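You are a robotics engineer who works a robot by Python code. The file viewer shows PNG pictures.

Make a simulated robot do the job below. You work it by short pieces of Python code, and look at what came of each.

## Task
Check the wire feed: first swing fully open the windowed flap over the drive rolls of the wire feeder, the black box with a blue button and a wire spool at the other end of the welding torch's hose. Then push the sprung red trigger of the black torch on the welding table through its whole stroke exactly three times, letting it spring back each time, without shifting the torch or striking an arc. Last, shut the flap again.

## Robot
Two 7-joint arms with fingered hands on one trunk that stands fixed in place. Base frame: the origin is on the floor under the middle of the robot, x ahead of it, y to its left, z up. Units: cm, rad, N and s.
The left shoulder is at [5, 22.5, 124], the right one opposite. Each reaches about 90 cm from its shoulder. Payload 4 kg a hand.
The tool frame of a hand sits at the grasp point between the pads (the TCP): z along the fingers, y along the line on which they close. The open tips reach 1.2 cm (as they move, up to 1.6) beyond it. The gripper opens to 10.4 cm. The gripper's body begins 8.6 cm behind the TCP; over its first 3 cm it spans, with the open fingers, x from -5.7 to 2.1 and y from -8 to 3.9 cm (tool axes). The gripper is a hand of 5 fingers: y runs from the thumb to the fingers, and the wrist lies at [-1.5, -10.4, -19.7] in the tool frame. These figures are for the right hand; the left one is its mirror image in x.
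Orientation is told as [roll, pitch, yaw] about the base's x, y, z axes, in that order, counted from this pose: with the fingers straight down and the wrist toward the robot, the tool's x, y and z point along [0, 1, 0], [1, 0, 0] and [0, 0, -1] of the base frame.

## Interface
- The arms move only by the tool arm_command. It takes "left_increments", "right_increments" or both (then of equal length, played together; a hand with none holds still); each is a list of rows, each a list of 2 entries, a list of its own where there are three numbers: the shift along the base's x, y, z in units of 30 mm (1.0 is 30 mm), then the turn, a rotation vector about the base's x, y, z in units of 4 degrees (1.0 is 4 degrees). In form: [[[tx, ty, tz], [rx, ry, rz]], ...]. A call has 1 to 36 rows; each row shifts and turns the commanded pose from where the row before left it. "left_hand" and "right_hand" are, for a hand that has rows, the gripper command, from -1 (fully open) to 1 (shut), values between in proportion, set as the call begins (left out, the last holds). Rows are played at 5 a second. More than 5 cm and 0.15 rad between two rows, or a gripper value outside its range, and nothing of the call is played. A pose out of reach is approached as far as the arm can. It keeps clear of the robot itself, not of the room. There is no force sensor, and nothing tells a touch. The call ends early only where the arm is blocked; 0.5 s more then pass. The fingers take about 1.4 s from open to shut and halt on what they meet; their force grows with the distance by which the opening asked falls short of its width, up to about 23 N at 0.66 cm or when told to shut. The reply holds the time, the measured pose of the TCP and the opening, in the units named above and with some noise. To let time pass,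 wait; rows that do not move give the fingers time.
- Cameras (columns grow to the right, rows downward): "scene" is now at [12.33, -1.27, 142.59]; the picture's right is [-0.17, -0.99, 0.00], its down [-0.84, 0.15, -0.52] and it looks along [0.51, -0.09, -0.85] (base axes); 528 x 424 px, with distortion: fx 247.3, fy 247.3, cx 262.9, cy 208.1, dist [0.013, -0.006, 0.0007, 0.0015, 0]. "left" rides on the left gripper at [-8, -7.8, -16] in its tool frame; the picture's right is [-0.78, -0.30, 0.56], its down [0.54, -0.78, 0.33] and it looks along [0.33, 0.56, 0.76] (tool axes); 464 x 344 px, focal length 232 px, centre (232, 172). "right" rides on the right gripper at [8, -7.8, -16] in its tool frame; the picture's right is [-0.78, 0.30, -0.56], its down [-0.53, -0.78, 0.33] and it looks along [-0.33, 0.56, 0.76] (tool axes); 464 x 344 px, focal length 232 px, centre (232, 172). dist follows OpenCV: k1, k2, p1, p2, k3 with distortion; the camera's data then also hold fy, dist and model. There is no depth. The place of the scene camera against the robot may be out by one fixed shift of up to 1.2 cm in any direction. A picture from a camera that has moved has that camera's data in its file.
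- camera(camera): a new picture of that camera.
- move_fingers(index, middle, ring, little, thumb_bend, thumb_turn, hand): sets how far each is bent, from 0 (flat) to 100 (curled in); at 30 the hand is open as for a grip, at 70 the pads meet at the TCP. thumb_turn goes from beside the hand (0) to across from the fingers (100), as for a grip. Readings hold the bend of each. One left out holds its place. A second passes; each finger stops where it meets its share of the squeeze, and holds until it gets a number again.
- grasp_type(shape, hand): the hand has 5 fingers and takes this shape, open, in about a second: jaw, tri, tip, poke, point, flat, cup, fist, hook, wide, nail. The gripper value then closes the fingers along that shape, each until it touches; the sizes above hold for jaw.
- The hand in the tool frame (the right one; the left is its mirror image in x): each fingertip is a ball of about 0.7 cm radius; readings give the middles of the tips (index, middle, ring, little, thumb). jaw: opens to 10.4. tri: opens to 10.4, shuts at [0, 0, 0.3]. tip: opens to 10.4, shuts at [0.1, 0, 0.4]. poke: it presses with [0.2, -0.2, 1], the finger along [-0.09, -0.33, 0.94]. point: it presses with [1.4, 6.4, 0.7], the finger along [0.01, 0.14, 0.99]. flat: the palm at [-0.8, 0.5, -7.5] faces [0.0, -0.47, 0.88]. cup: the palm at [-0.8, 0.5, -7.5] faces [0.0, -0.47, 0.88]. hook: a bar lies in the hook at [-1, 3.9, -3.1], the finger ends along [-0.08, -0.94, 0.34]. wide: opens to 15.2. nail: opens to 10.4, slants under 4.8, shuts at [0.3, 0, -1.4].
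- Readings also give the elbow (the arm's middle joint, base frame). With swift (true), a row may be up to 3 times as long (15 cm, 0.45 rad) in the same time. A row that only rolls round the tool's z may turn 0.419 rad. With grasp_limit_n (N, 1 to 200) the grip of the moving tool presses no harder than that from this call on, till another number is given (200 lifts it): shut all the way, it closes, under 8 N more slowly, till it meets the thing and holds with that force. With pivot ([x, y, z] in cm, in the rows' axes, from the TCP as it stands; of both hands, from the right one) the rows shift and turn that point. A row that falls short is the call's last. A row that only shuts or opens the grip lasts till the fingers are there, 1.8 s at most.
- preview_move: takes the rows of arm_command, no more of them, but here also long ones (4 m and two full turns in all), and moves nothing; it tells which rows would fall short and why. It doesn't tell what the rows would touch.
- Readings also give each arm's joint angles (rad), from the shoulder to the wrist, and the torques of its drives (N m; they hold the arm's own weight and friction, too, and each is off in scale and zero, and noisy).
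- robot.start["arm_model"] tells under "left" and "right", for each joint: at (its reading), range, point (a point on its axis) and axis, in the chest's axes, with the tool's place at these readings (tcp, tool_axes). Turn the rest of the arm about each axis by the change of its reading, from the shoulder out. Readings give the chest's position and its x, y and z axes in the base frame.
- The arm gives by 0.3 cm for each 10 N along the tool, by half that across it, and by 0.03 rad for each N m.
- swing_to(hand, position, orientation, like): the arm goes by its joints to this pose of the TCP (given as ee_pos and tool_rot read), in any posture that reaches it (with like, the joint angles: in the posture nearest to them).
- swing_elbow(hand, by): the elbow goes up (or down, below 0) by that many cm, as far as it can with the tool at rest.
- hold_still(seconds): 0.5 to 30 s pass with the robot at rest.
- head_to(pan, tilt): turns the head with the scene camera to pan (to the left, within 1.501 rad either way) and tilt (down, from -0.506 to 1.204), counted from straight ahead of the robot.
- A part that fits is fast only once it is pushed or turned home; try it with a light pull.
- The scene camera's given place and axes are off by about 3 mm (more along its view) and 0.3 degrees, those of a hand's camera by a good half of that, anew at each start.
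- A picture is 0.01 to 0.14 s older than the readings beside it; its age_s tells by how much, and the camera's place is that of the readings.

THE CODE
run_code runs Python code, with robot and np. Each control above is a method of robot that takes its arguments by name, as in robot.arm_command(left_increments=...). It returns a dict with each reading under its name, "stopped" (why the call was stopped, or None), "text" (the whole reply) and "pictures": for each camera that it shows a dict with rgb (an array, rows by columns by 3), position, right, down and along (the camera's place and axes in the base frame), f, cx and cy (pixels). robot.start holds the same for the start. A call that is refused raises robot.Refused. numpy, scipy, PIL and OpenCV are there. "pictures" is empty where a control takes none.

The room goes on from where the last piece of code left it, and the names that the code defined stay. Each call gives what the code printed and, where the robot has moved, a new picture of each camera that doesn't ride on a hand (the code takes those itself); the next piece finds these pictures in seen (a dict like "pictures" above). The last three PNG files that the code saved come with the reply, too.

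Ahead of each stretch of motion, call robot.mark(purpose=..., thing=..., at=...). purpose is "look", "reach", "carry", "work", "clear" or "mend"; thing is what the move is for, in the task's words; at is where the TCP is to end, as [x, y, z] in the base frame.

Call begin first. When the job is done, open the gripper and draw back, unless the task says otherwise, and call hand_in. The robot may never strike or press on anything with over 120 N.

Request:
begin()

```text
The code runs in /workdir/runs/start0.
clock: 0.0
left_ee_pos: [54.3, 24.68, 118.95]
left_tool_rot: [0.0, 0.001, 0.039]
left_finger_gap: 10.37
left_shape: jaw
left_bend: [30.0, 30.0, 30.0, 30.0, 30.0, 97.0]
left_fingertips: [[-0.63, 5.81, 0.37], [1.08, 5.98, 0.36], [2.81, 6.0, 0.0], [4.32, 5.69, -1.85], [-0.01, -5.92, 0.2]]
left_joint angles: [1.485, 0.937, -1.004, 1.944, 1.157, -1.682, 0.895]
left_joint torques: [9.4, 0.8, 9.0, 0.22, -0.78, 0.55, 0.43]
left_elbow: [27.12, 49.54, 123.06]
right_ee_pos: [57.37, -16.56, 119.34]
right_tool_rot: [-0.001, -0.002, 0.036]
right_finger_gap: 10.34
right_shape: jaw
right_bend: [30.0, 30.0, 30.0, 30.0, 30.0, 97.0]
right_fingertips: [[0.57, 5.74, 0.25], [-1.15, 5.87, 0.38], [-2.78, 5.92, 0.1], [-4.26, 5.7, -1.97], [-0.03, -5.92, 0.14]]
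right_joint angles: [1.719, 0.768, -1.318, 1.822, 1.218, -1.539, 0.981]
right_joint torques: [15.41, -0.74, 5.88, 0.36, -0.44, 0.31, 0.13]
right_elbow: [31.03, -45.45, 128.48]
chest position: [-0.13, 0.02, 124.04]
chest axes: [[1.0, 0.0, 0.0], [0.0, 1.0, 0.0], [0.0, 0.0, 1.0]]
head pan, tilt: [-0.171, 1.025]
at 0 s; pictures: scene
```

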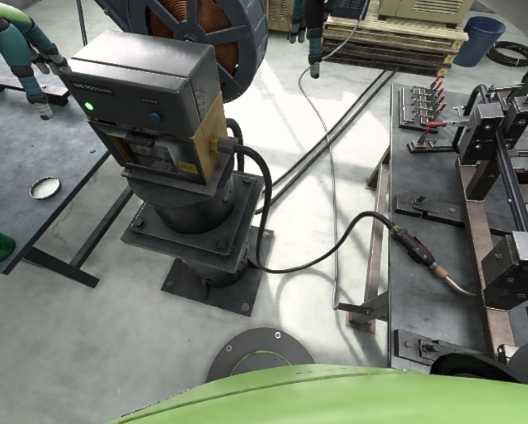

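```python
from PIL import Image
import cv2, json
def save(p,name,sc=2,box=None):
    im=Image.fromarray(np.asarray(p['rgb']).astype(np.uint8))
    if box: im=im.crop(box)
    im=im.resize((int(im.width*sc),int(im.height*sc)),Image.LANCZOS)
    im.save(name)
print(robot.start.keys())
P0=robot.start['pictures']['scene']
print({k:v for k,v in P0.items() if k!='rgb'})
print(robot.start['arm_model'])
save(P0,'s0.png',2.5)
L0=robot.camera(camera='left')['pictures']['left']
R0=robot.camera(camera='right')['pictures']['right']
save(L0,'l0.png',2); save(R0,'r0.png',2)
print({k:v for k,v in L0.items() if k!='rgb'})
print({k:v for k,v in R0.items() if k!='rgb'})
```

```text
dict_keys(['stopped', 'text', 'clock', 'left_ee_pos', 'left_tool_rot', 'left_finger_gap', 'left_shape', 'left_bend', 'left_fingertips', 'left_joint angles', 'left_joint torques', 'left_elbow', 'right_ee_pos', 'right_tool_rot', 'right_finger_gap', 'right_shape', 'right_bend', 'right_fingertips', 'right_joint angles', 'right_joint torques', 'right_elbow', 'chest position', 'chest axes', 'head pan, tilt', 'pictures', 'arm_model'])
{'position': array([ 12.33,  -1.27, 142.59]), 'right': array([-0.1709, -0.9853,  0.    ]), 'down': array([-0.8415,  0.146 , -0.5202]), 'along': array([ 0.5125, -0.0889, -0.854 ]), 'f': 247.3, 'cx': 262.9, 'cy': 208.1, 'fy': 247.3, 'dist': array([ 0.013 , -0.006 ,  0.0007,  0.0015,  0.    ]), 'model': 'radial', 'age_s': 0.111}
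{'left': {'at': [1.48528, 0.93724, -1.00304, 1.94447, 1.15646, -1.68267, 0.8957], 'range': [[-1.15192, 2.96706], [-0.40143, 2.56563], [-2.56563, 2.56563], [0.03491, 2.51327], [-2.86234, 2.86234], [-2.00713, 2.00713], [-3.00197, 3.00197]], 'point': [[5.0, 15.5, 0.0], [5.0, 22.5, 0.0], [11.19, 30.96, -0.53], [27.09, 49.71, -0.82], [33.55, 42.83, 4.33], [43.82, 25.8, 14.72], [47.13, 25.93, 10.33]], 'axis': [[0.0, -1.0, 0.0], [0.0855, 0.0, 0.9963], [-0.5898, -0.8059, 0.0506], [0.3597, -0.3183, -0.8771], [-0.4578, 0.7589, -0.4632], [-0.5994, -0.6482, -0.4696], [-0.6014, -0.0225, 0.7987]], 'slides': [False, False, False, False, False, False, False], 'tcp': [54.32, 24.69, -5.0], 'tool_axes': [[-0.0377, 0.9993, -0.0003], [0.9993, 0.0377, -0.0001], [0.0, -0.0003, -1.0]]}, 'right': {'at': [1.7195, 0.76777, -1.31772, 1.8216, 1.21789, -1.5399, 0.98157], 'range': [[-1.15192, 2.96706], [-0.40143, 2.56563], [-2.56563, 2.56563], [0.03491, 2.51327], [-2.86234, 2.86234], [-2.00713, 2.00713], [-3.00197, 3.00197]], 'point': [[5.0, -15.5, 0.0], [5.0, -22.5, 0.0], [12.47, -29.79, 1.12], [31.16, -45.42, 4.42], [37.41, -37.47, 8.08], [47.1, -18.46, 15.03], [50.4, -18.34, 10.64]], 'axis': [[0.0, -1.0, 0.0], [0.1481, 0.0, -0.989], [0.7115, -0.6945, 0.1066], [-0.3154, -0.1802, 0.9317], [0.4317, 0.8471, 0.31], [0.684, -0.5314, 0.4998], [0.6011, 0.0224, -0.7988]], 'slides': [False, False, False, False, False, False, False], 'tcp': [57.47, -16.57, -4.69], 'tool_axes': [[-0.0364, 0.9993, 0.0007], [0.9993, 0.0364, -0.0003], [-0.0003, 0.0006, -1.0]]}}
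{'position': array([ 46.81,  16.27, 135.  ]), 'right': array([-0.2666, -0.7869, -0.5565]), 'down': array([-0.7963,  0.5051, -0.3327]), 'along': array([ 0.5429,  0.3545, -0.7613]), 'f': 231.9, 'cx': 232.0, 'cy': 172.0, 'age_s': 0.121}
{'position': array([ 49.44,  -8.86, 135.35]), 'right': array([ 0.3246, -0.7646,  0.5568]), 'down': array([-0.7569, -0.563 , -0.3319]), 'along': array([ 0.5671, -0.3137, -0.7615]), 'f': 231.9, 'cx': 232.0, 'cy': 172.0, 'age_s': 0.136}
at 0 s; pictures: s0.png, l0.png, r0.png
```

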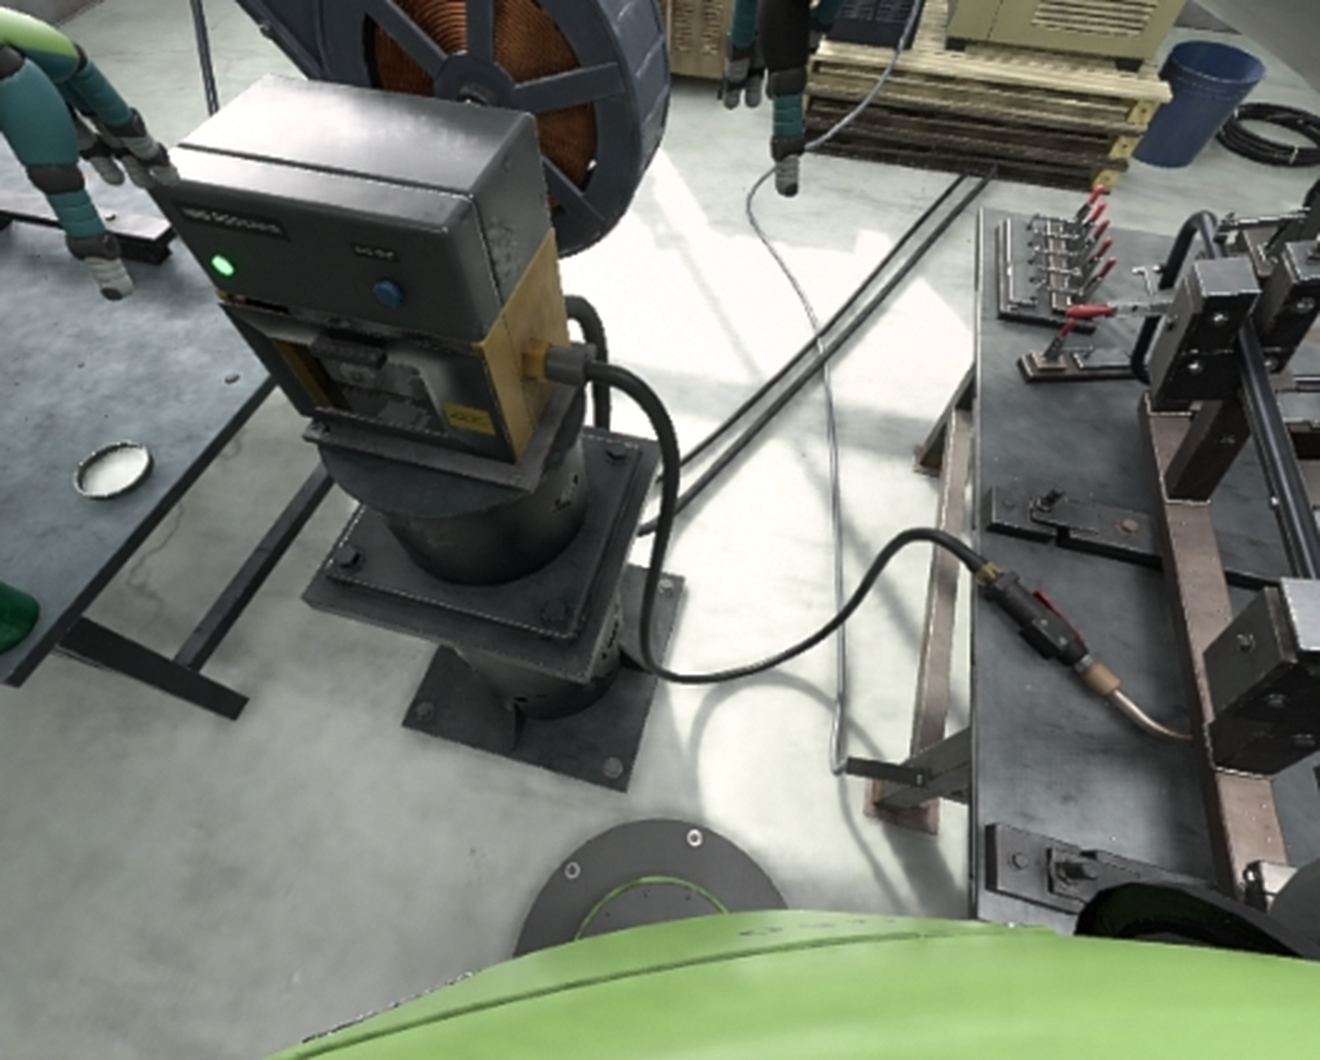

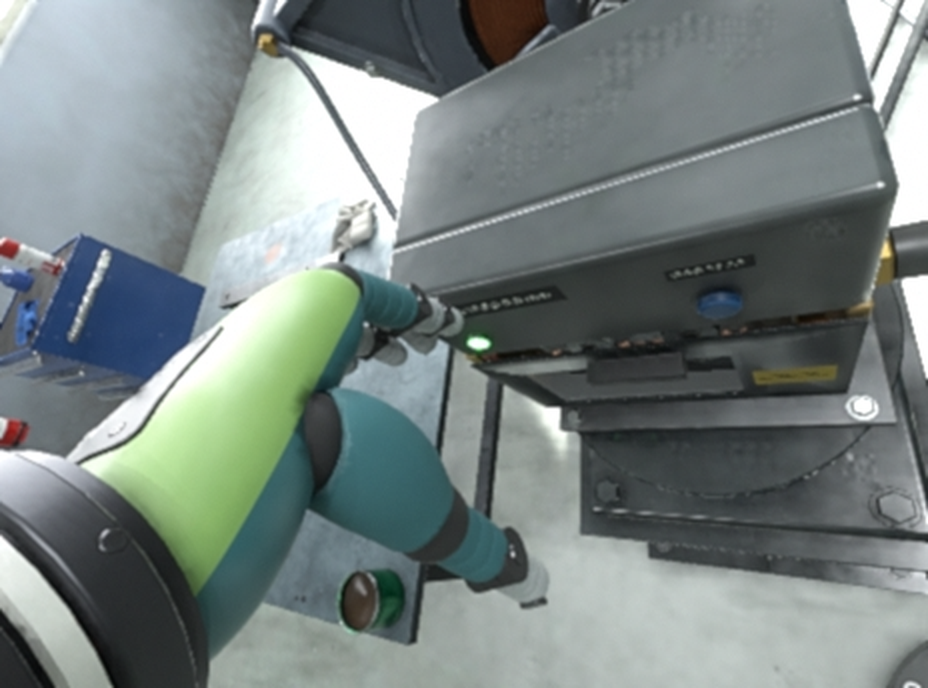

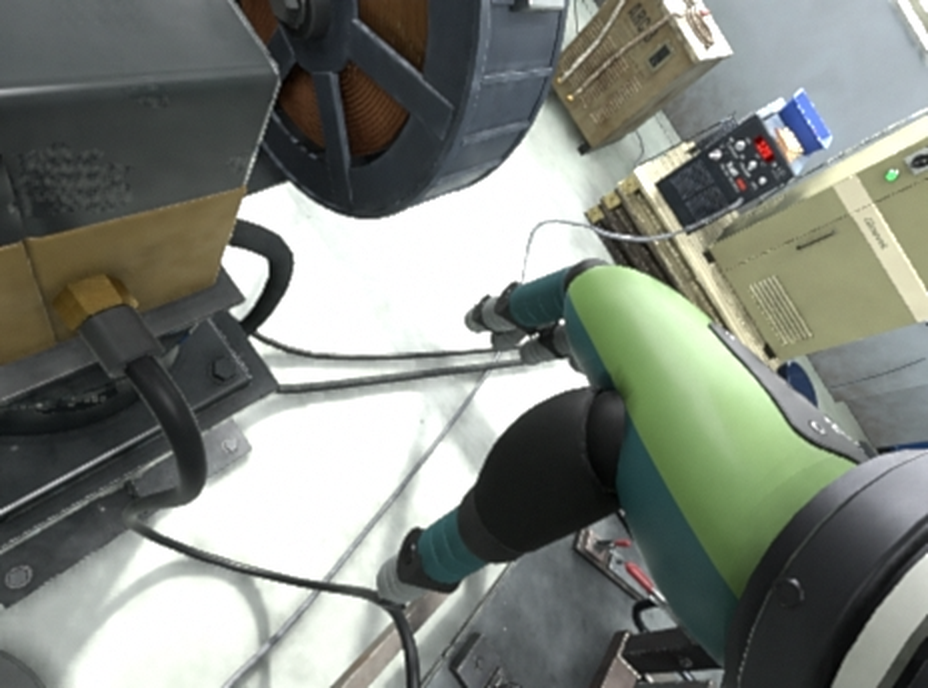

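```python
save(P0,'a.png',7,(70,90,250,210))
save(P0,'b.png',8,(370,200,510,320))
save(L0,'c.png',5,(220,120,464,240))
```

```text
at 0 s; pictures: a.png, b.png, c.png
```

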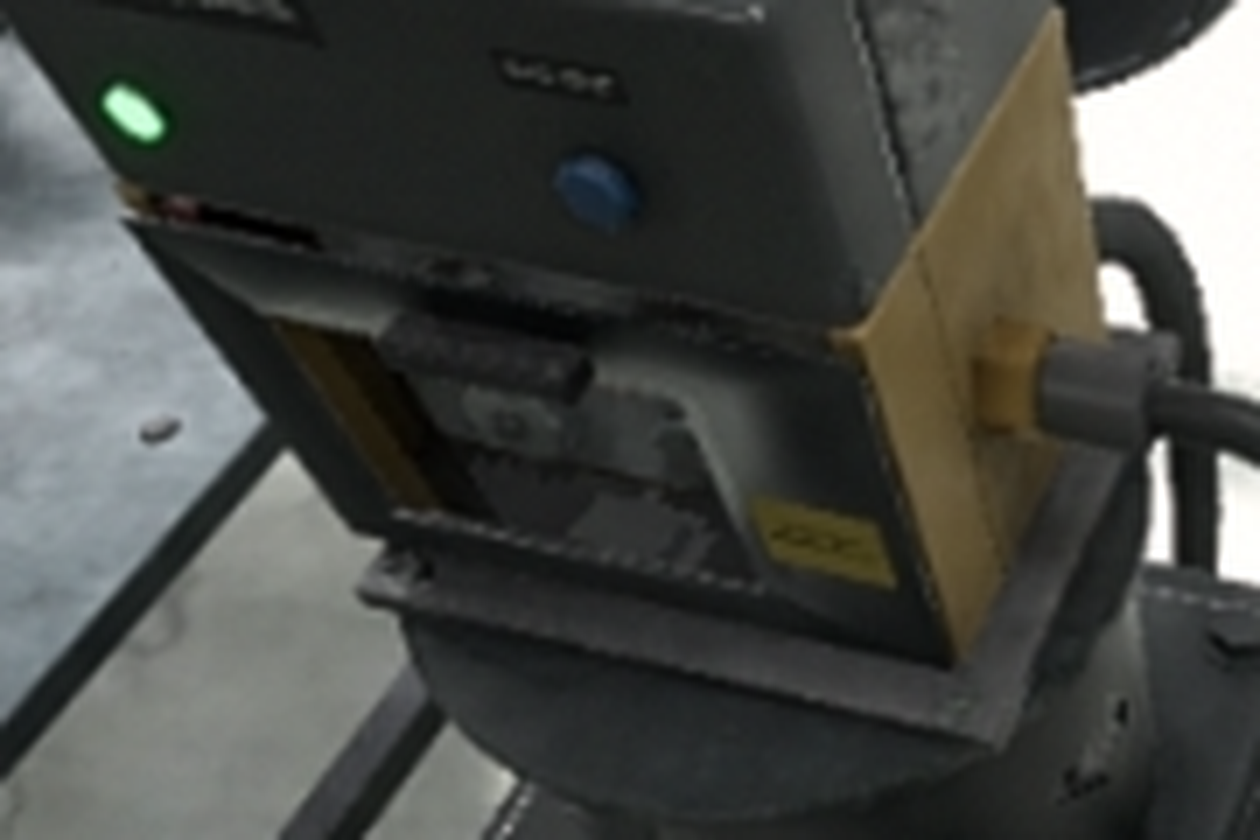

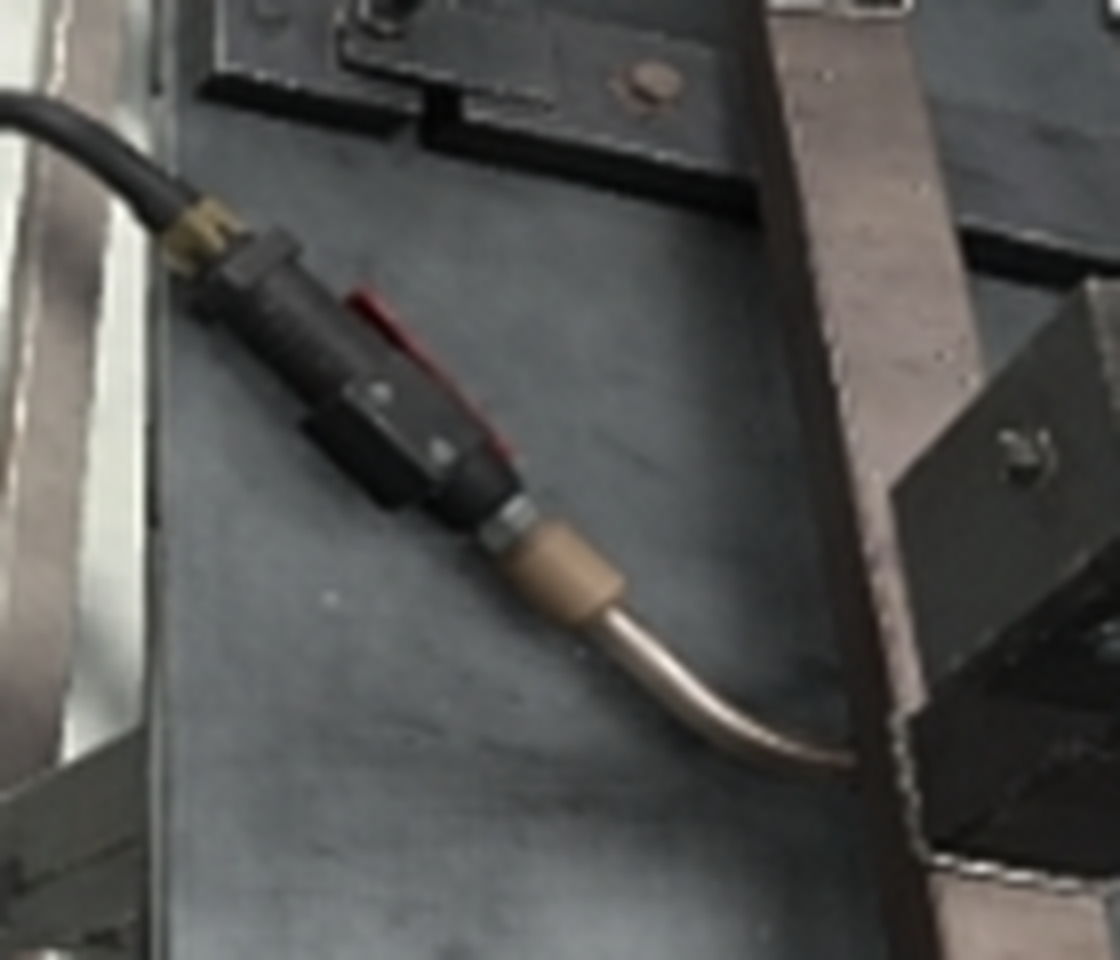

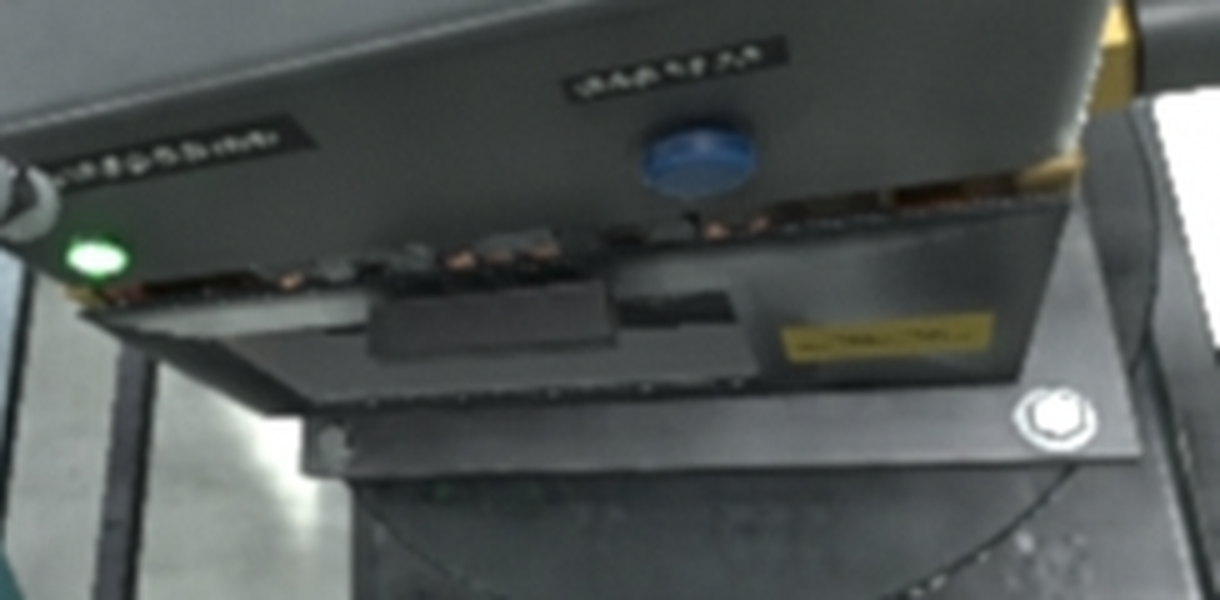

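```python
from scipy.spatial.transform import Rotation as Rot
np.set_printoptions(precision=2,suppress=True,linewidth=150)
def ray(p,uv):
    u,v=uv
    fy=p.get('fy',p['f'])
    if 'dist' in p and p['dist'] is not None:
        K=np.array([[p['f'],0,p['cx']],[0,fy,p['cy']],[0,0,1.]])
        x,y=cv2.undistortPoints(np.array([[[u-0.5,v-0.5]]],float),K,np.array(p['dist'],float))[0,0]
    else:
        x,y=(u-p['cx'])/p['f'],(v-p['cy'])/fy
    d=np.array(p['along'])+x*np.array(p['right'])+y*np.array(p['down'])
    return np.array(p['position'],float),d/np.linalg.norm(d)
def proj(p,X):
    X=np.atleast_2d(np.array(X,float))-np.array(p['position'])
    c=np.stack([X@p['right'],X@p['down'],X@p['along']],1)
    fy=p.get('fy',p['f'])
    if 'dist' in p and p['dist'] is not None:
        K=np.array([[p['f'],0,p['cx']],[0,fy,p['cy']],[0,0,1.]])
        uv=cv2.projectPoints(c,np.zeros(3),np.zeros(3),K,np.array(p['dist'],float))[0][:,0]+0.5
    else:
        uv=np.stack([c[:,0]/c[:,2]*p['f']+p['cx'],c[:,1]/c[:,2]*fy+p['cy']],1)
    return uv
def tri(*obs):
    A=np.zeros((3,3));b=np.zeros(3);rs=[]
    for p,uv in obs:
        o,d=ray(p,uv);M=np.eye(3)-np.outer(d,d);A+=M;b+=M@o;rs.append((o,M))
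    X=np.linalg.solve(A,b)
    return X,np.array([np.linalg.norm(M@(X-o)) for o,M in rs])
def onz(p,uv,z):
    o,d=ray(p,uv);return o+d*(z-o[2])/d[2]
def onplane(p,uv,X0,n):
    o,d=ray(p,uv);return o+d*((np.array(X0)-o)@n)/(d@n)
def C(x0,y0,sc): return lambda X,Y:(x0+X/sc,y0+Y/sc)
a=C(70,90,7);c=C(220,120,5)
for n,s,l in [('btn',(590,198),(700,178)),('led',(135,113),(97,257)),('TL',(120,218),(80,315)),('TR',(862,372),(1070,200)),('BR',(950,665),(1018,380)),('BL',(355,530),(268,415)),
 ('hBL',(402,312),(368,297)),('hBR',(592,352),(607,282)),('hFL',(378,343),(368,345)),('hFR',(578,383),(612,330)),('plateR',(997,748),(1140,458)),('plateL',(358,590),(303,472)),('lblTL',(752,495),(780,328)),('lblBR',(897,590),(990,350))]:
    print(n,*tri((P0,a(*s)),(L0,c(*l))))
```

```text
btn [ 58.06  13.51 108.75] [0.16 0.16]
led [ 65.21  27.78 108.18] [0.22 0.22]
TL [ 66.8   31.19 103.43] [0.29 0.29]
TR [ 55.92   7.07 102.88] [0.15 0.15]
BR [55.77  7.26 87.55] [0.21 0.21]
BL [67.14 31.28 87.37] [0.26 0.26]
hBL [ 62.85  22.42 101.62] [0.33 0.33]
hBR [ 59.76  16.17 101.59] [0.15 0.15]
hFL [ 61.46  23.08 101.59] [0.31 0.31]
hFR [ 58.59  16.69 101.36] [0.1 0.1]
plateR [52.47  5.82 86.19] [0.25 0.25]
plateL [64.15 30.95 87.01] [0.29 0.29]
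lblTL [58.33 12.72 95.53] [0.12 0.12]
lblBR [55.94  8.26 92.25] [0.25 0.25]
at 0 s; pictures: none, as the robot has not moved
```

```python
from scipy.spatial.transform import Slerp
R00=np.array([[0,1,0],[1,0,0],[0,0,-1.]]).T
def rpy2R(r): return Rot.from_euler('xyz',r).as_matrix()@R00
def R2rpy(R): return Rot.from_matrix(R@R00.T).as_euler('xyz')
AM=robot.start['arm_model']; CH=np.array([0,0,124.])
def fk(hand,q):
    m=AM[hand];R=np.eye(3);p=np.zeros(3);pts=[]
    for i in range(7):
        ax=np.array(m['axis'][i]);ax=ax/np.linalg.norm(ax);pt=np.array(m['point'][i])
        pts.append(R@pt+p+CH)
        Ri=Rot.from_rotvec(ax*(q[i]-m['at'][i])).as_matrix()
        p=R@(pt-Ri@pt)+p;R=R@Ri
    return R@np.array(m['tcp'])+p+CH,R@np.array(m['tool_axes']).T,np.array(pts)
last=dict(robot.start)
cmd={h:(np.array(last[h+'_ee_pos'],float),rpy2R(last[h+'_tool_rot'])) for h in('left','right')}
def rows_from(start,poses):
    p,R=start;rows=[]
    for p2,R2 in poses:
        rows.append([list(map(float,(p2-p)/3.0)),list(map(float,Rot.from_matrix(R2@R.T).as_rotvec()/np.radians(4)))])
        p,R=p2,R2
    return rows
def ease(n):
    s=np.arange(1,n+1)/n
    return 0.5*s+0.5*(3*s**2-2*s**3)
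def path(start,end,n=None,via=None,vmax=3.5,wmax=0.12):
    p0,Ra=start;p1,Rb=end
    ang=Rot.from_matrix(Rb@Ra.T).magnitude()
    cps=[p0]+([] if via is None else [np.array(v,float) for v in via])+[np.array(p1,float)]
    L=sum(np.linalg.norm(cps[i+1]-cps[i]) for i in range(len(cps)-1))
    if n is None: n=max(2,int(np.ceil(max(L/vmax,ang/wmax)*1.22)))
    out=[];rv=Rot.from_matrix(Rb@Ra.T).as_rotvec()
    for s in ease(n):
        q=[x.copy() for x in cps]
        while len(q)>1: q=[(1-s)*q[i]+s*q[i+1] for i in range(len(q)-1)]
        out.append((q[0],Rot.from_rotvec(rv*s).as_matrix()@Ra))
    return out
def show(r,h):
    print('t',r['clock'],'stopped',r['stopped'])
    for k in('ee_pos','tool_rot','finger_gap','bend','fingertips','joint angles','joint torques','elbow'): print(' ',k,r[h+'_'+k])
    p,R=cmd[h];print('  err',np.array(r[h+'_ee_pos'])-p,Rot.from_matrix(rpy2R(r[h+'_tool_rot'])@R.T).as_rotvec()*57.3)
def go(h,poses,grip=None,**kw):
    global last
    a={h+'_increments':rows_from(cmd[h],poses)}
    if grip is not None:a[h+'_hand']=grip
    r=robot.arm_command(**a,**kw);last=r;cmd[h]=poses[-1];show(r,h);return r
def prev(h,poses,start=None):
    r=robot.preview_move(**{h+'_increments':rows_from(start or cmd[h],poses)});print(r['text']);return r
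T=np.array([11.1,24.07,0]);T/=np.linalg.norm(T);N=np.array([-T[1],T[0],0]);U=np.array([0,0,1.])
O=np.array([61.4,19.2,87.5])
def F(n,t,z): return O+n*N+t*T+z*U
def toF(X): X=np.array(X)-O;return np.array([X@N,X@T,X@U])
def RB(adeg):
    a=np.radians(adeg);z=-N*np.cos(a)-U*np.sin(a);y=T;return np.stack([np.cross(y,z),y,z],1)
def flap(th,n,t,z):
    th=np.radians(th);return F(n*np.cos(th)+z*np.sin(th),t,-n*np.sin(th)+z*np.cos(th))
print(N,T)
pre=(F(1.4,0,13.6)-9*RB(25)[:,2],RB(25))
print(pre[0],R2rpy(pre[1]))
ps=path(cmd['left'],pre)
print(len(ps))
ps2=ps+[(F(1.4,0,13.6),RB(25))]+[(flap(th,1.4,0,13.6),RB(25-th*0.6)) for th in range(10,111,10)]
r=prev('left',ps2)
print({k:v for k,v in r.items() if k not in('text','pictures')})
```

```text
[-0.91  0.42  0.  ] [0.42 0.91 0.  ]
[ 52.72  23.2  104.9 ] [-1.13  0.    1.14]
16
left hand would fall short: row 23, 24, 25, 26, 27, 28 (row 23: the arm would meet the robot's body; short by 2.1 cm and 0.087 rad; another posture of the arm reaches the last pose)
left fingertips at the last pose, as now bent (base frame): [[52.5, 29.7, 82.3], [53.6, 29.3, 81.0], [54.4, 29.1, 79.5], [53.9, 29.0, 77.1], [47.9, 18.9, 81.7]]
{'stopped': None, 'left hand would fall short': "row 23, 24, 25, 26, 27, 28 (row 23: the arm would meet the robot's body; short by 2.1 cm and 0.087 rad; another posture of the arm reaches the last pose)", 'left fingertips at the last pose, as now bent (base frame)': [[52.5, 29.7, 82.3], [53.6, 29.3, 81.0], [54.4, 29.1, 79.5], [53.9, 29.0, 77.1], [47.9, 18.9, 81.7]]}
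at 0 s; pictures: scene
```

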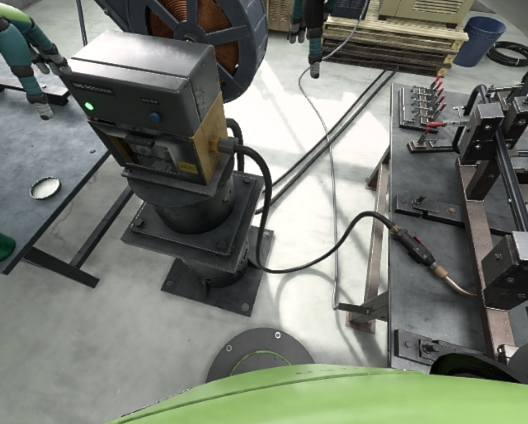

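```python
from scipy.optimize import least_squares
def ik(hand,p,R,q0,ez=None,wq=0.02):
    rg=np.array(AM[hand]['range'])
    def f(q):
        pp,RR,pts=fk(hand,q)
        e=[(pp-p),Rot.from_matrix(RR@R.T).as_rotvec()*30,wq*(q-q0)]
        if ez is not None:e.append([0.1*(pts[3][2]-ez)])
        return np.concatenate(e)
    s=least_squares(f,np.clip(q0,rg[:,0]+1e-3,rg[:,1]-1e-3),bounds=(rg[:,0],rg[:,1]))
    pp,RR,pts=fk(hand,s.x)
    return s.x,np.linalg.norm(pp-p),np.degrees(Rot.from_matrix(RR@R.T).magnitude()),pts
q=np.array(last['left_joint angles'])
for i,(p,R) in enumerate(ps2):
    q,e1,e2,pts=ik('left',p,R,q);print(i+1,q,round(e1,2),round(e2,1),pts[3],pts[5])
for a0,k in[(25,0.4),(25,0.5),(30,0.5),(20,0.4),(10,0.3)]:
    pre=(F(1.4,0,13.6)-9*RB(a0)[:,2],RB(a0))
    ps=path(cmd['left'],pre,n=16)
    ps2=ps+[(F(1.4,0,13.6),RB(a0))]+[(flap(th,1.4,0,13.6),RB(a0-th*k)) for th in range(10,111,10)]
    print(a0,k);r=prev('left',ps2)
```

```text
1 [ 1.46  0.96 -1.    1.97  1.14 -1.65  0.96] 0.0 0.0 [ 26.48  50.18 122.69] [ 43.24  26.04 137.85]
2 [ 1.43  0.99 -0.99  2.01  1.11 -1.62  1.03] 0.0 0.0 [ 25.68  50.75 122.11] [ 42.49  26.35 136.76]
3 [ 1.39  1.02 -0.98  2.06  1.08 -1.57  1.12] 0.0 0.0 [ 24.71  51.38 121.44] [ 41.6   26.64 135.42]
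4 [ 1.34  1.05 -0.97  2.11  1.03 -1.52  1.23] 0.0 0.0 [ 23.61  52.03 120.75] [ 40.6   26.88 133.85]
5 [ 1.28  1.08 -0.96  2.16  0.96 -1.47  1.36] 0.0 0.0 [ 22.44  52.65 120.04] [ 39.52  27.03 132.06]
6 [ 1.22  1.11 -0.96  2.21  0.89 -1.43  1.49] 0.0 0.0 [ 21.28  53.2  119.33] [ 38.4   27.05 130.11]
7 [ 1.16  1.14 -0.96  2.25  0.79 -1.39  1.64] 0.0 0.0 [ 20.2   53.63 118.6 ] [ 37.28  26.93 128.01]
8 [ 1.09  1.16 -0.96  2.3   0.68 -1.36  1.8 ] 0.0 0.0 [ 19.3   53.91 117.82] [ 36.2   26.65 125.84]
9 [ 1.02  1.17 -0.96  2.33  0.56 -1.35  1.96] 0.0 0.0 [ 18.62  54.02 116.94] [ 35.2   26.21 123.63]
10 [ 0.95  1.16 -0.97  2.36  0.43 -1.35  2.12] 0.0 0.0 [ 18.17  53.97 115.91] [ 34.3   25.64 121.46]
11 [ 0.88  1.15 -0.98  2.38  0.3  -1.37  2.26] 0.0 0.0 [ 17.93  53.74 114.74] [ 33.52  24.96 119.37]
12 [ 0.82  1.13 -0.99  2.39  0.18 -1.39  2.39] 0.0 0.0 [ 17.83  53.38 113.47] [ 32.88  24.21 117.42]
13 [ 0.76  1.1  -1.    2.39  0.08 -1.42  2.5 ] 0.0 0.0 [ 17.81  52.91 112.15] [ 32.37  23.43 115.65]
14 [ 0.72  1.07 -1.01  2.39 -0.02 -1.46  2.59] 0.0 0.0 [ 17.82  52.38 110.9 ] [ 31.99  22.69 114.12]
15 [ 0.68  1.04 -1.02  2.38 -0.09 -1.48  2.66] 0.0 0.0 [ 17.83  51.86 109.78] [ 31.72  22.01 112.85]
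16 [ 0.65  1.02 -1.02  2.38 -0.15 -1.5   2.72] 0.0 0.0 [ 17.85  51.41 108.89] [ 31.54  21.46 111.87]
17 [ 0.72  0.81 -1.08  2.09 -0.2  -1.41  2.69] 0.0 0.0 [ 22.46  46.59 105.46] [ 38.94  18.05 108.06]
18 [ 0.63  0.87 -1.09  2.13 -0.35 -1.37  2.83] 0.0 0.0 [ 19.9   48.02 105.14] [ 36.25  19.29 105.64]
19 [ 0.54  0.91 -1.1   2.15 -0.52 -1.33  2.98] 0.0 0.0 [ 17.52  49.07 104.87] [ 33.85  20.4  102.76]
20 [ 0.21  0.83 -0.83  2.13 -0.75 -1.17  3.  ] 0.0 0.0 [ 11.54  47.45 100.26] [31.81 21.34 99.48]
21 [-0.11  0.6  -0.48  2.09 -1.01 -0.88  3.  ] 0.0 0.0 [ 3.53 41.62 94.65] [30.18 22.09 95.85]
22 [-0.32  0.04 -0.02  2.   -1.37 -0.25  3.  ] 0.0 0.0 [-3.97 23.73 90.13] [29.03 22.62 91.95]
23 [-0.26 -0.4   0.35  1.89 -1.04  0.31  2.46] 0.0 0.0 [-1.52  9.46 92.12] [28.38 22.92 87.84]
24 [-0.24 -0.4   0.4   1.75 -0.73  0.48  2.22] 0.0 0.0 [-0.79  9.54 91.94] [28.26 22.97 83.63]
25 [-0.18 -0.4   0.47  1.59 -0.6   0.67  2.14] 0.0 0.0 [ 0.93  9.65 91.64] [28.69 22.77 79.39]
26 [-0.1  -0.39  0.53  1.4  -0.52  0.86  2.1 ] 0.0 0.0 [ 3.36 10.25 91.19] [29.67 22.32 75.22]
27 [-0.01 -0.35  0.57  1.17 -0.44  1.05  2.06] 0.0 0.0 [ 6.44 11.61 90.71] [31.2  21.62 71.22]
28 [ 0.12 -0.28  0.61  0.88 -0.38  1.27  2.03] 0.0 0.0 [10.55 13.78 90.5 ] [33.24 20.68 67.46]
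25 0.4
left hand would fall short: row 24, 25, 26, 27, 28 (row 24: the arm would meet the robot's body; short by 0.9 cm and 0.035 rad; another posture of the arm reaches the last pose)
left fingertips at the last pose, as now bent (base frame): [[52.7, 29.6, 82.3], [53.4, 29.4, 80.7], [53.6, 29.4, 79.0], [52.3, 29.7, 76.9], [47.9, 18.9, 81.7]]
25 0.5
left hand would fall short: row 23, 24, 25, 26, 27, 28 (row 23: joint 7 at its end (1 is at the shoulder); short by 0.6 cm and 0.017 rad; another posture of the arm reaches the last pose)
left fingertips at the last pose, as now bent (base frame): [[52.6, 29.7, 82.3], [53.5, 29.4, 80.9], [54.0, 29.2, 79.2], [53.1, 29.3, 76.9], [47.9, 18.9, 81.7]]
30 0.5
left hand would fall short: row 24, 25, 26, 27, 28 (row 24: joint 7 at its end (1 is at the shoulder); short by 1.6 cm and 0.052 rad; another posture of the arm reaches the last pose)
left fingertips at the last pose, as now bent (base frame): [[52.6, 29.6, 82.3], [53.4, 29.4, 80.8], [53.8, 29.3, 79.1], [52.7, 29.5, 76.9], [47.9, 18.9, 81.7]]
20 0.4
left hand would fall short: row 23, 24, 25, 26, 27, 28 (row 23: the arm would meet the robot's body; short by 0.4 cm and 0.017 rad; another posture of the arm reaches the last pose)
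left fingertips at the last pose, as now bent (base frame): [[52.7, 29.6, 82.2], [53.4, 29.4, 80.7], [53.8, 29.3, 79.0], [52.6, 29.5, 76.9], [47.9, 18.9, 81.7]]
10 0.3
left hand would fall short: row 23, 24, 25, 26, 27, 28 (row 23: the arm would meet the robot's body; short by 1.9 cm and 0.035 rad; another posture of the arm reaches the last pose)
left fingertips at the last pose, as now bent (base frame): [[52.7, 29.6, 82.2], [53.5, 29.4, 80.7], [53.8, 29.4, 79.0], [52.6, 29.6, 76.9], [48.0, 18.9, 81.7]]
at 0 s; pictures: scene
```

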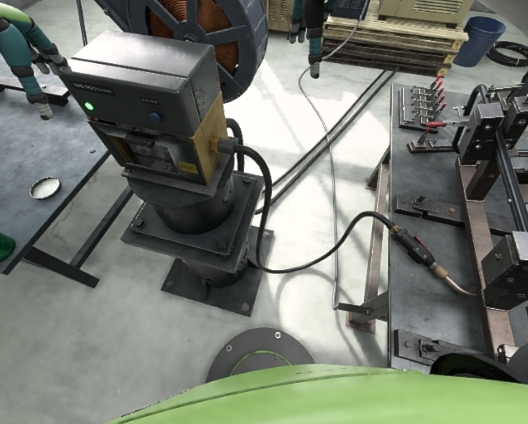

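```python
def RB2(adeg,yaw=0):
    a=np.radians(adeg);z=-N*np.cos(a)-U*np.sin(a);y=-T;return Rot.from_rotvec(U*np.radians(yaw)).as_matrix()@np.stack([np.cross(y,z),y,z],1)
for a0,k in[(15,0.4),(0,0.3)]:
    pre=(F(1.1,0,13.6)-9*RB2(a0)[:,2],RB2(a0))
    ps=path(cmd['left'],pre,n=20)
    ps2=ps+[(F(1.1,0,13.6),RB2(a0))]+[(flap(th,1.1,0,13.6),RB2(a0-th*k)) for th in range(10,111,10)]
    print(a0,k);r=prev('left',ps2)
    q=np.array(last['left_joint angles'])
    for i,(p,R) in enumerate(ps2):
        q,e1,e2,pts=ik('left',p,R,q)
        if i%2==0:print(i+1,q,round(e1,2),round(e2,1),pts[3],pts[5],p+R@np.array([-8,-7.8,-16]))
s=C(0,0,2.5);l=C(0,0,2)
print('table corner',tri((P0,s(12,678)),(L0,l(412,640))))
print('top FR',tri((P0,s(455,222)),(L0,l(885,178))))
print('top seam R',tri((P0,s(473,197)),(L0,l(868,100))))
print('top seam L',tri((P0,s(180,146)),(L0,l(393,247))))
print('top back L',tri((P0,s(267,73)),(L0,l(418,113))))
```

```text
15 0.4
every row is in reach
left fingertips at the last pose, as now bent (base frame): [[48.3, 18.9, 81.5], [47.6, 19.1, 83.0], [46.4, 19.5, 84.3], [44.4, 20.8, 84.7], [52.8, 29.7, 82.0]]
1 [ 1.47  0.96 -1.01  1.98  1.13 -1.64  0.86] 0.0 0.0 [ 26.53  50.14 122.87] [ 43.11  25.78 137.87] [ 45.8   16.35 134.02]
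3 [ 1.42  1.01 -1.02  2.07  1.07 -1.52  0.76] 0.0 0.0 [ 24.86  51.32 122.08] [ 41.3   26.01 135.59] [ 43.15  16.55 131.35]
5 [ 1.35  1.09 -1.03  2.16  0.98 -1.34  0.64] 0.0 0.0 [ 22.39  52.81 121.22] [ 39.26  26.72 132.52] [ 40.11  17.4  127.66]
7 [ 1.27  1.19 -1.06  2.24  0.87 -1.11  0.48] 0.0 0.0 [ 19.17  54.38 120.6 ] [ 37.37  28.04 128.82] [ 37.23  19.16 123.14]
9 [ 1.17  1.3  -1.1   2.29  0.76 -0.81  0.32] 0.0 0.0 [ 15.71  55.7  120.49] [ 36.02  29.97 124.8 ] [ 35.08  21.85 118.14]
11 [ 1.09  1.38 -1.17  2.28  0.66 -0.5   0.12] 0.0 0.0 [ 12.92  56.5  120.8 ] [ 35.47  32.33 120.8 ] [ 34.04  25.22 113.15]
13 [ 1.1   1.42 -1.3   2.22  0.67 -0.2  -0.17] 0.0 0.0 [ 11.47  56.85 121.29] [ 35.77  34.81 117.19] [ 34.24  28.86 108.62]
15 [ 1.62  1.42 -1.95  2.14  0.5   0.1  -0.22] 0.0 0.0 [ 11.98  56.85 123.62] [ 36.75  37.08 114.21] [ 35.47  32.26 104.92]
17 [ 1.65  1.4  -2.04  2.05  0.31  0.3  -0.23] 0.0 0.0 [ 12.79  56.68 123.72] [ 38.08  38.91 111.98] [ 37.27  35.05 102.2 ]
19 [ 1.64  1.37 -2.07  1.97  0.22  0.45 -0.3 ] 0.0 0.0 [ 13.78  56.44 123.63] [ 39.39  40.18 110.48] [ 39.1   37.04 100.42]
21 [ 1.5   1.09 -1.96  1.69  0.31  0.5  -0.4 ] 0.0 0.0 [ 22.58  52.77 122.  ] [ 47.83  36.96 107.65] [47.75 34.08 97.51]
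23 [ 1.3   1.21 -1.84  1.77  0.44  0.58 -0.72] 0.0 0.0 [ 18.45  54.59 119.72] [ 43.    39.19 103.8 ] [44.2  35.72 93.91]
25 [ 1.11  1.25 -1.79  1.76  0.57  0.75 -1.03] 0.0 0.0 [ 16.41  55.07 117.8 ] [39.14 40.97 98.37] [41.56 36.94 88.93]
27 [ 0.94  1.19 -1.78  1.64  0.64  0.98 -1.27] 0.0 0.0 [ 16.59  54.34 114.99] [36.67 42.1  91.75] [40.26 37.54 82.94]
29 [ 0.8   1.06 -1.77  1.43  0.66  1.21 -1.42] 0.0 0.0 [ 18.14  52.11 110.61] [35.91 42.46 84.45] [40.56 37.4  76.45]
31 [ 0.69  0.86 -1.74  1.1   0.66  1.45 -1.49] 0.0 0.0 [ 20.2   47.73 104.99] [36.97 41.97 77.08] [42.58 36.47 70.04]
0 0.3
every row is in reach
left fingertips at the last pose, as now bent (base frame): [[48.2, 18.9, 81.5], [47.4, 19.2, 83.0], [46.3, 19.6, 84.2], [44.2, 20.9, 84.5], [52.8, 29.7, 82.0]]
1 [ 1.47  0.96 -1.01  1.99  1.12 -1.64  0.87] 0.0 0.0 [ 26.5   50.16 122.85] [ 42.96  25.65 137.73] [ 45.73  16.25 133.86]
3 [ 1.42  1.02 -1.03  2.09  1.02 -1.52  0.79] 0.0 0.0 [ 24.74  51.4  121.98] [ 40.76  25.58 135.01] [ 42.88  16.2  130.7 ]
5 [ 1.34  1.1  -1.06  2.21  0.88 -1.34  0.7 ] 0.0 0.0 [ 22.1   52.96 121.  ] [ 38.25  25.98 131.25] [ 39.64  16.8  126.28]
7 [ 1.24  1.21 -1.1   2.3   0.68 -1.1   0.6 ] 0.0 0.0 [ 18.65  54.57 120.21] [ 35.89  27.1  126.63] [ 36.64  18.34 120.81]
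9 [ 1.1   1.31 -1.15  2.35  0.4  -0.8   0.54] 0.0 0.0 [ 14.97  55.86 119.88] [ 34.18  29.   121.51] [ 34.49  20.91 114.75]
11 [ 0.93  1.38 -1.17  2.32 -0.01 -0.49  0.6 ] 0.0 0.0 [ 12.12  56.56 119.7 ] [ 33.43  31.5  116.37] [ 33.62  24.28 108.69]
13 [ 0.58  1.39 -0.94  2.24 -0.72 -0.24  0.97] 0.0 0.0 [ 10.27  56.66 118.12] [ 33.74  34.27 111.71] [ 34.14  27.99 103.25]
15 [-0.04  1.09 -0.21  2.12 -0.87  0.2   0.7 ] 0.0 0.0 [  6.23  53.4  107.48] [ 34.88  36.9  107.89] [35.76 31.51 98.88]
17 [-0.07  0.92 -0.1   1.99 -0.85  0.53  0.41] 0.0 0.0 [  5.47  50.3  102.65] [ 36.47  39.08 105.06] [37.94 34.42 95.73]
19 [-0.04  0.86 -0.08  1.89 -0.83  0.74  0.21] 0.0 0.0 [  6.1   48.85 100.9 ] [ 38.05  40.64 103.21] [40.09 36.5  93.73]
21 [ 0.3   0.71 -0.29  1.64 -0.96  0.82  0.22] 0.0 0.0 [14.87 44.87 98.88] [ 46.87  37.41 102.6 ] [49.14 33.44 93.1 ]
23 [ 0.11  0.68 -0.14  1.69 -0.87  0.89  0.02] 0.0 0.0 [10.05 44.25 96.97] [42.66 39.35 99.33] [45.81 34.98 90.27]
25 [-0.03  0.6  -0.03  1.66 -0.79  1.01 -0.19] 0.0 0.0 [ 6.24 42.33 95.11] [39.27 40.91 94.58] [43.26 36.15 86.06]
27 [-0.08  0.52  0.02  1.54 -0.74  1.18 -0.41] 0.0 0.0 [ 4.48 39.84 93.53] [37.12 41.9  88.68] [41.9  36.78 80.79]
29 [-0.05  0.44  0.03  1.33 -0.71  1.36 -0.62] 0.0 0.0 [ 5.42 37.31 92.23] [36.52 42.18 82.13] [42.01 36.73 74.96]
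31 [ 0.08  0.36 -0.    1.01 -0.71  1.57 -0.83] 0.0 0.0 [ 9.48 34.88 91.51] [37.59 41.68 75.49] [43.73 35.94 69.13]
table corner (array([51.94, 78.79, 61.19]), array([0.43, 0.43]))
top FR (array([ 57.37,   6.48, 114.62]), array([0.2, 0.2]))
top seam R (array([ 60.64,   4.97, 114.66]), array([0.03, 0.03]))
top seam L (array([ 71.52,  28.55, 114.98]), array([0.1, 0.1]))
top back L (array([ 80.98,  22.66, 115.89]), array([0.01, 0.01]))
at 0 s; pictures: scene
```

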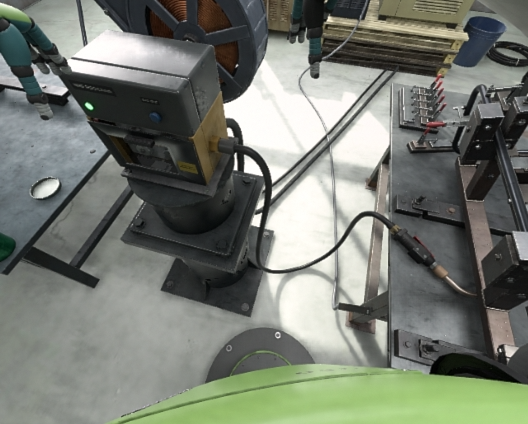

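```python
pre=(F(1.1,0,13.6)-7*RB2(8)[:,2],RB2(8))
ps=path(cmd['left'],pre,n=20,via=[F(14,2,22)])
hull=np.array([[x,y,z] for x in(-2.4,5.8) for y in(-6.8,7.4) for z in(-12.9,1.1)]+[[-8,-7.8,-16]])
print([round(min(toF(p+R@h)[0] for h in hull),1) for p,R in ps])
prev('left',ps)
robot.mark(purpose='reach',thing='tab of the windowed flap',at=[float(v) for v in F(1.1,0,13.6)])
r=robot.grasp_type(shape='tip',hand='left');show(r,'left')
r=go('left',ps,grip=-1)
L1=robot.camera(camera='left')['pictures']['left'];save(L1,'l1.png',2.5)
```

```text
[np.float64(1.3), np.float64(1.6), np.float64(1.9), np.float64(2.2), np.float64(2.7), np.float64(3.1), np.float64(3.6), np.float64(3.7), np.float64(3.7), np.float64(3.8), np.float64(3.9), np.float64(4.1), np.float64(4.4), np.float64(4.7), np.float64(5.0), np.float64(5.3), np.float64(5.6), np.float64(5.8), np.float64(6.0), np.float64(6.1)]
every row is in reach
left fingertips at the last pose, as now bent (base frame): [[51.9, 17.2, 101.5], [52.1, 17.0, 103.1], [51.9, 17.0, 104.9], [50.5, 17.9, 106.6], [56.8, 27.9, 102.1]]
t 0.9 stopped None
  ee_pos [54.3, 24.68, 118.95]
  tool_rot [0.0, 0.001, 0.039]
  finger_gap 10.31
  bend [31.0, 90.0, 92.0, 92.0, 30.0, 97.0]
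  fingertips [[-0.11, 5.73, 0.25], [0.9, -0.4, -4.21], [2.55, -0.62, -5.03], [3.57, -0.91, -5.53], [-0.01, -5.92, 0.2]]
  joint angles [1.485, 0.937, -1.004, 1.944, 1.155, -1.682, 0.895]
  joint torques [9.42, 0.69, 8.74, -0.09, -0.79, 0.6, 0.24]
  elbow [27.12, 49.54, 123.06]
  err [0. 0. 0.] [0. 0. 0.]
t 5.4 stopped None
  ee_pos [54.01, 22.62, 102.07]
  tool_rot [1.433, 0.001, -2.002]
  finger_gap 10.39
  bend [30.0, 93.0, 95.0, 96.0, 30.0, 97.0]
  fingertips [[-0.02, 5.75, 0.14], [0.92, -0.38, -4.7], [2.54, -0.85, -5.48], [3.58, -0.81, -6.09], [0.03, -6.04, 0.21]]
  joint angles [0.169, 1.023, -0.321, 1.868, -0.791, 0.681, 0.302]
  joint torques [5.8, 9.9, 8.3, 5.63, 0.73, -0.42, 0.43]
  elbow [9.86, 52.14, 105.92]
  err [-0.1   0.06 -0.  ] [ 0.01 -0.12  0.05]
at 5 s; pictures: scene, l1.png
```

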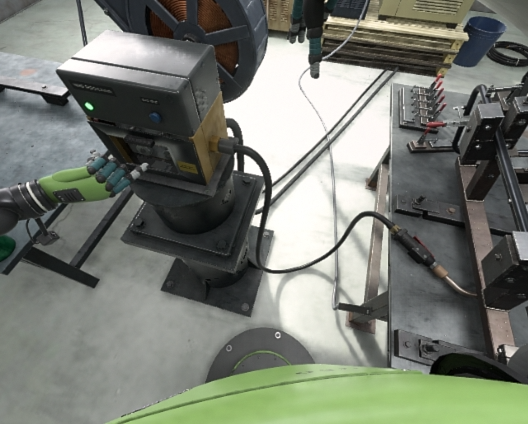

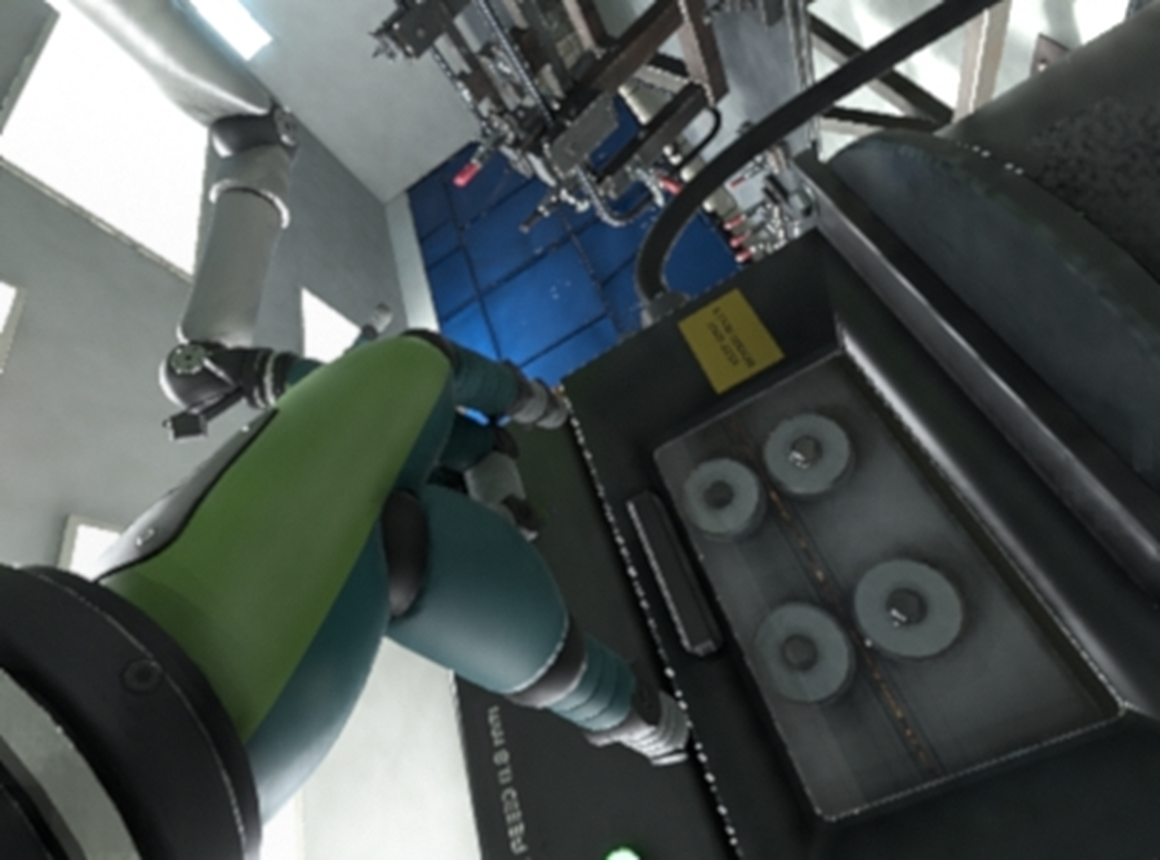

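```python
def cam(c,n=6):
    ps=[robot.camera(camera=c)['pictures'][c] for _ in range(n)]
    p=dict(ps[0]);p['rgb']=np.mean([x['rgb'].astype(float) for x in ps],0)
    for k in('position','right','down','along'):p[k]=np.mean([x[k] for x in ps],0)
    return p
def sv(p,name,sc=2,box=None,g=1.0,pts=None,lines=None,gain=1.0):
    a=np.clip(np.asarray(p['rgb']).astype(float)*gain/255,0,1)**g*255
    if box is None: box=(0,0,a.shape[1],a.shape[0])
    a=a[box[1]:box[3],box[0]:box[2]].astype(np.float32)
    a=np.clip(cv2.resize(a,None,fx=sc,fy=sc,interpolation=cv2.INTER_CUBIC),0,255).astype(np.uint8).copy()
    f=lambda X:((proj(p,X)-np.array(box[:2]))*sc)
    if pts is not None:
        for u in f(pts): cv2.circle(a,(int(u[0]),int(u[1])),3,(255,0,255),-1)
    if lines is not None:
        for l in lines:
            u=f(l)
            for i in range(len(u)-1): cv2.line(a,tuple(int(x) for x in u[i]),tuple(int(x) for x in u[i+1]),(0,255,255),1,cv2.LINE_AA)
    Image.fromarray(a).save(name)
L1=cam('left')
sv(L1,'a.png',10,(220,175,320,280),g=0.6,gain=1.6)
sv(L1,'b.png',4,(210,40,464,344),g=0.6,gain=1.3,pts=[[55.92,7.07,102.88],[55.77,7.26,87.55],[62.85,22.42,101.62],[59.76,16.17,101.59],[61.46,23.08,101.59],[58.59,16.69,101.36],[52.47,5.82,86.19],[58.33,12.72,95.53],[55.94,8.26,92.25]])
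print({k:v for k,v in L1.items() if k!='rgb'})
```

```text
{'position': array([41.86, 36.57, 96.45]), 'right': array([ 0.53,  0.09, -0.84]), 'down': array([0.69, 0.54, 0.49]), 'along': array([ 0.49, -0.84,  0.22]), 'f': 231.9, 'cx': 232.0, 'cy': 172.0, 'age_s': 0.133}
at 5 s; pictures: a.png, b.png
```

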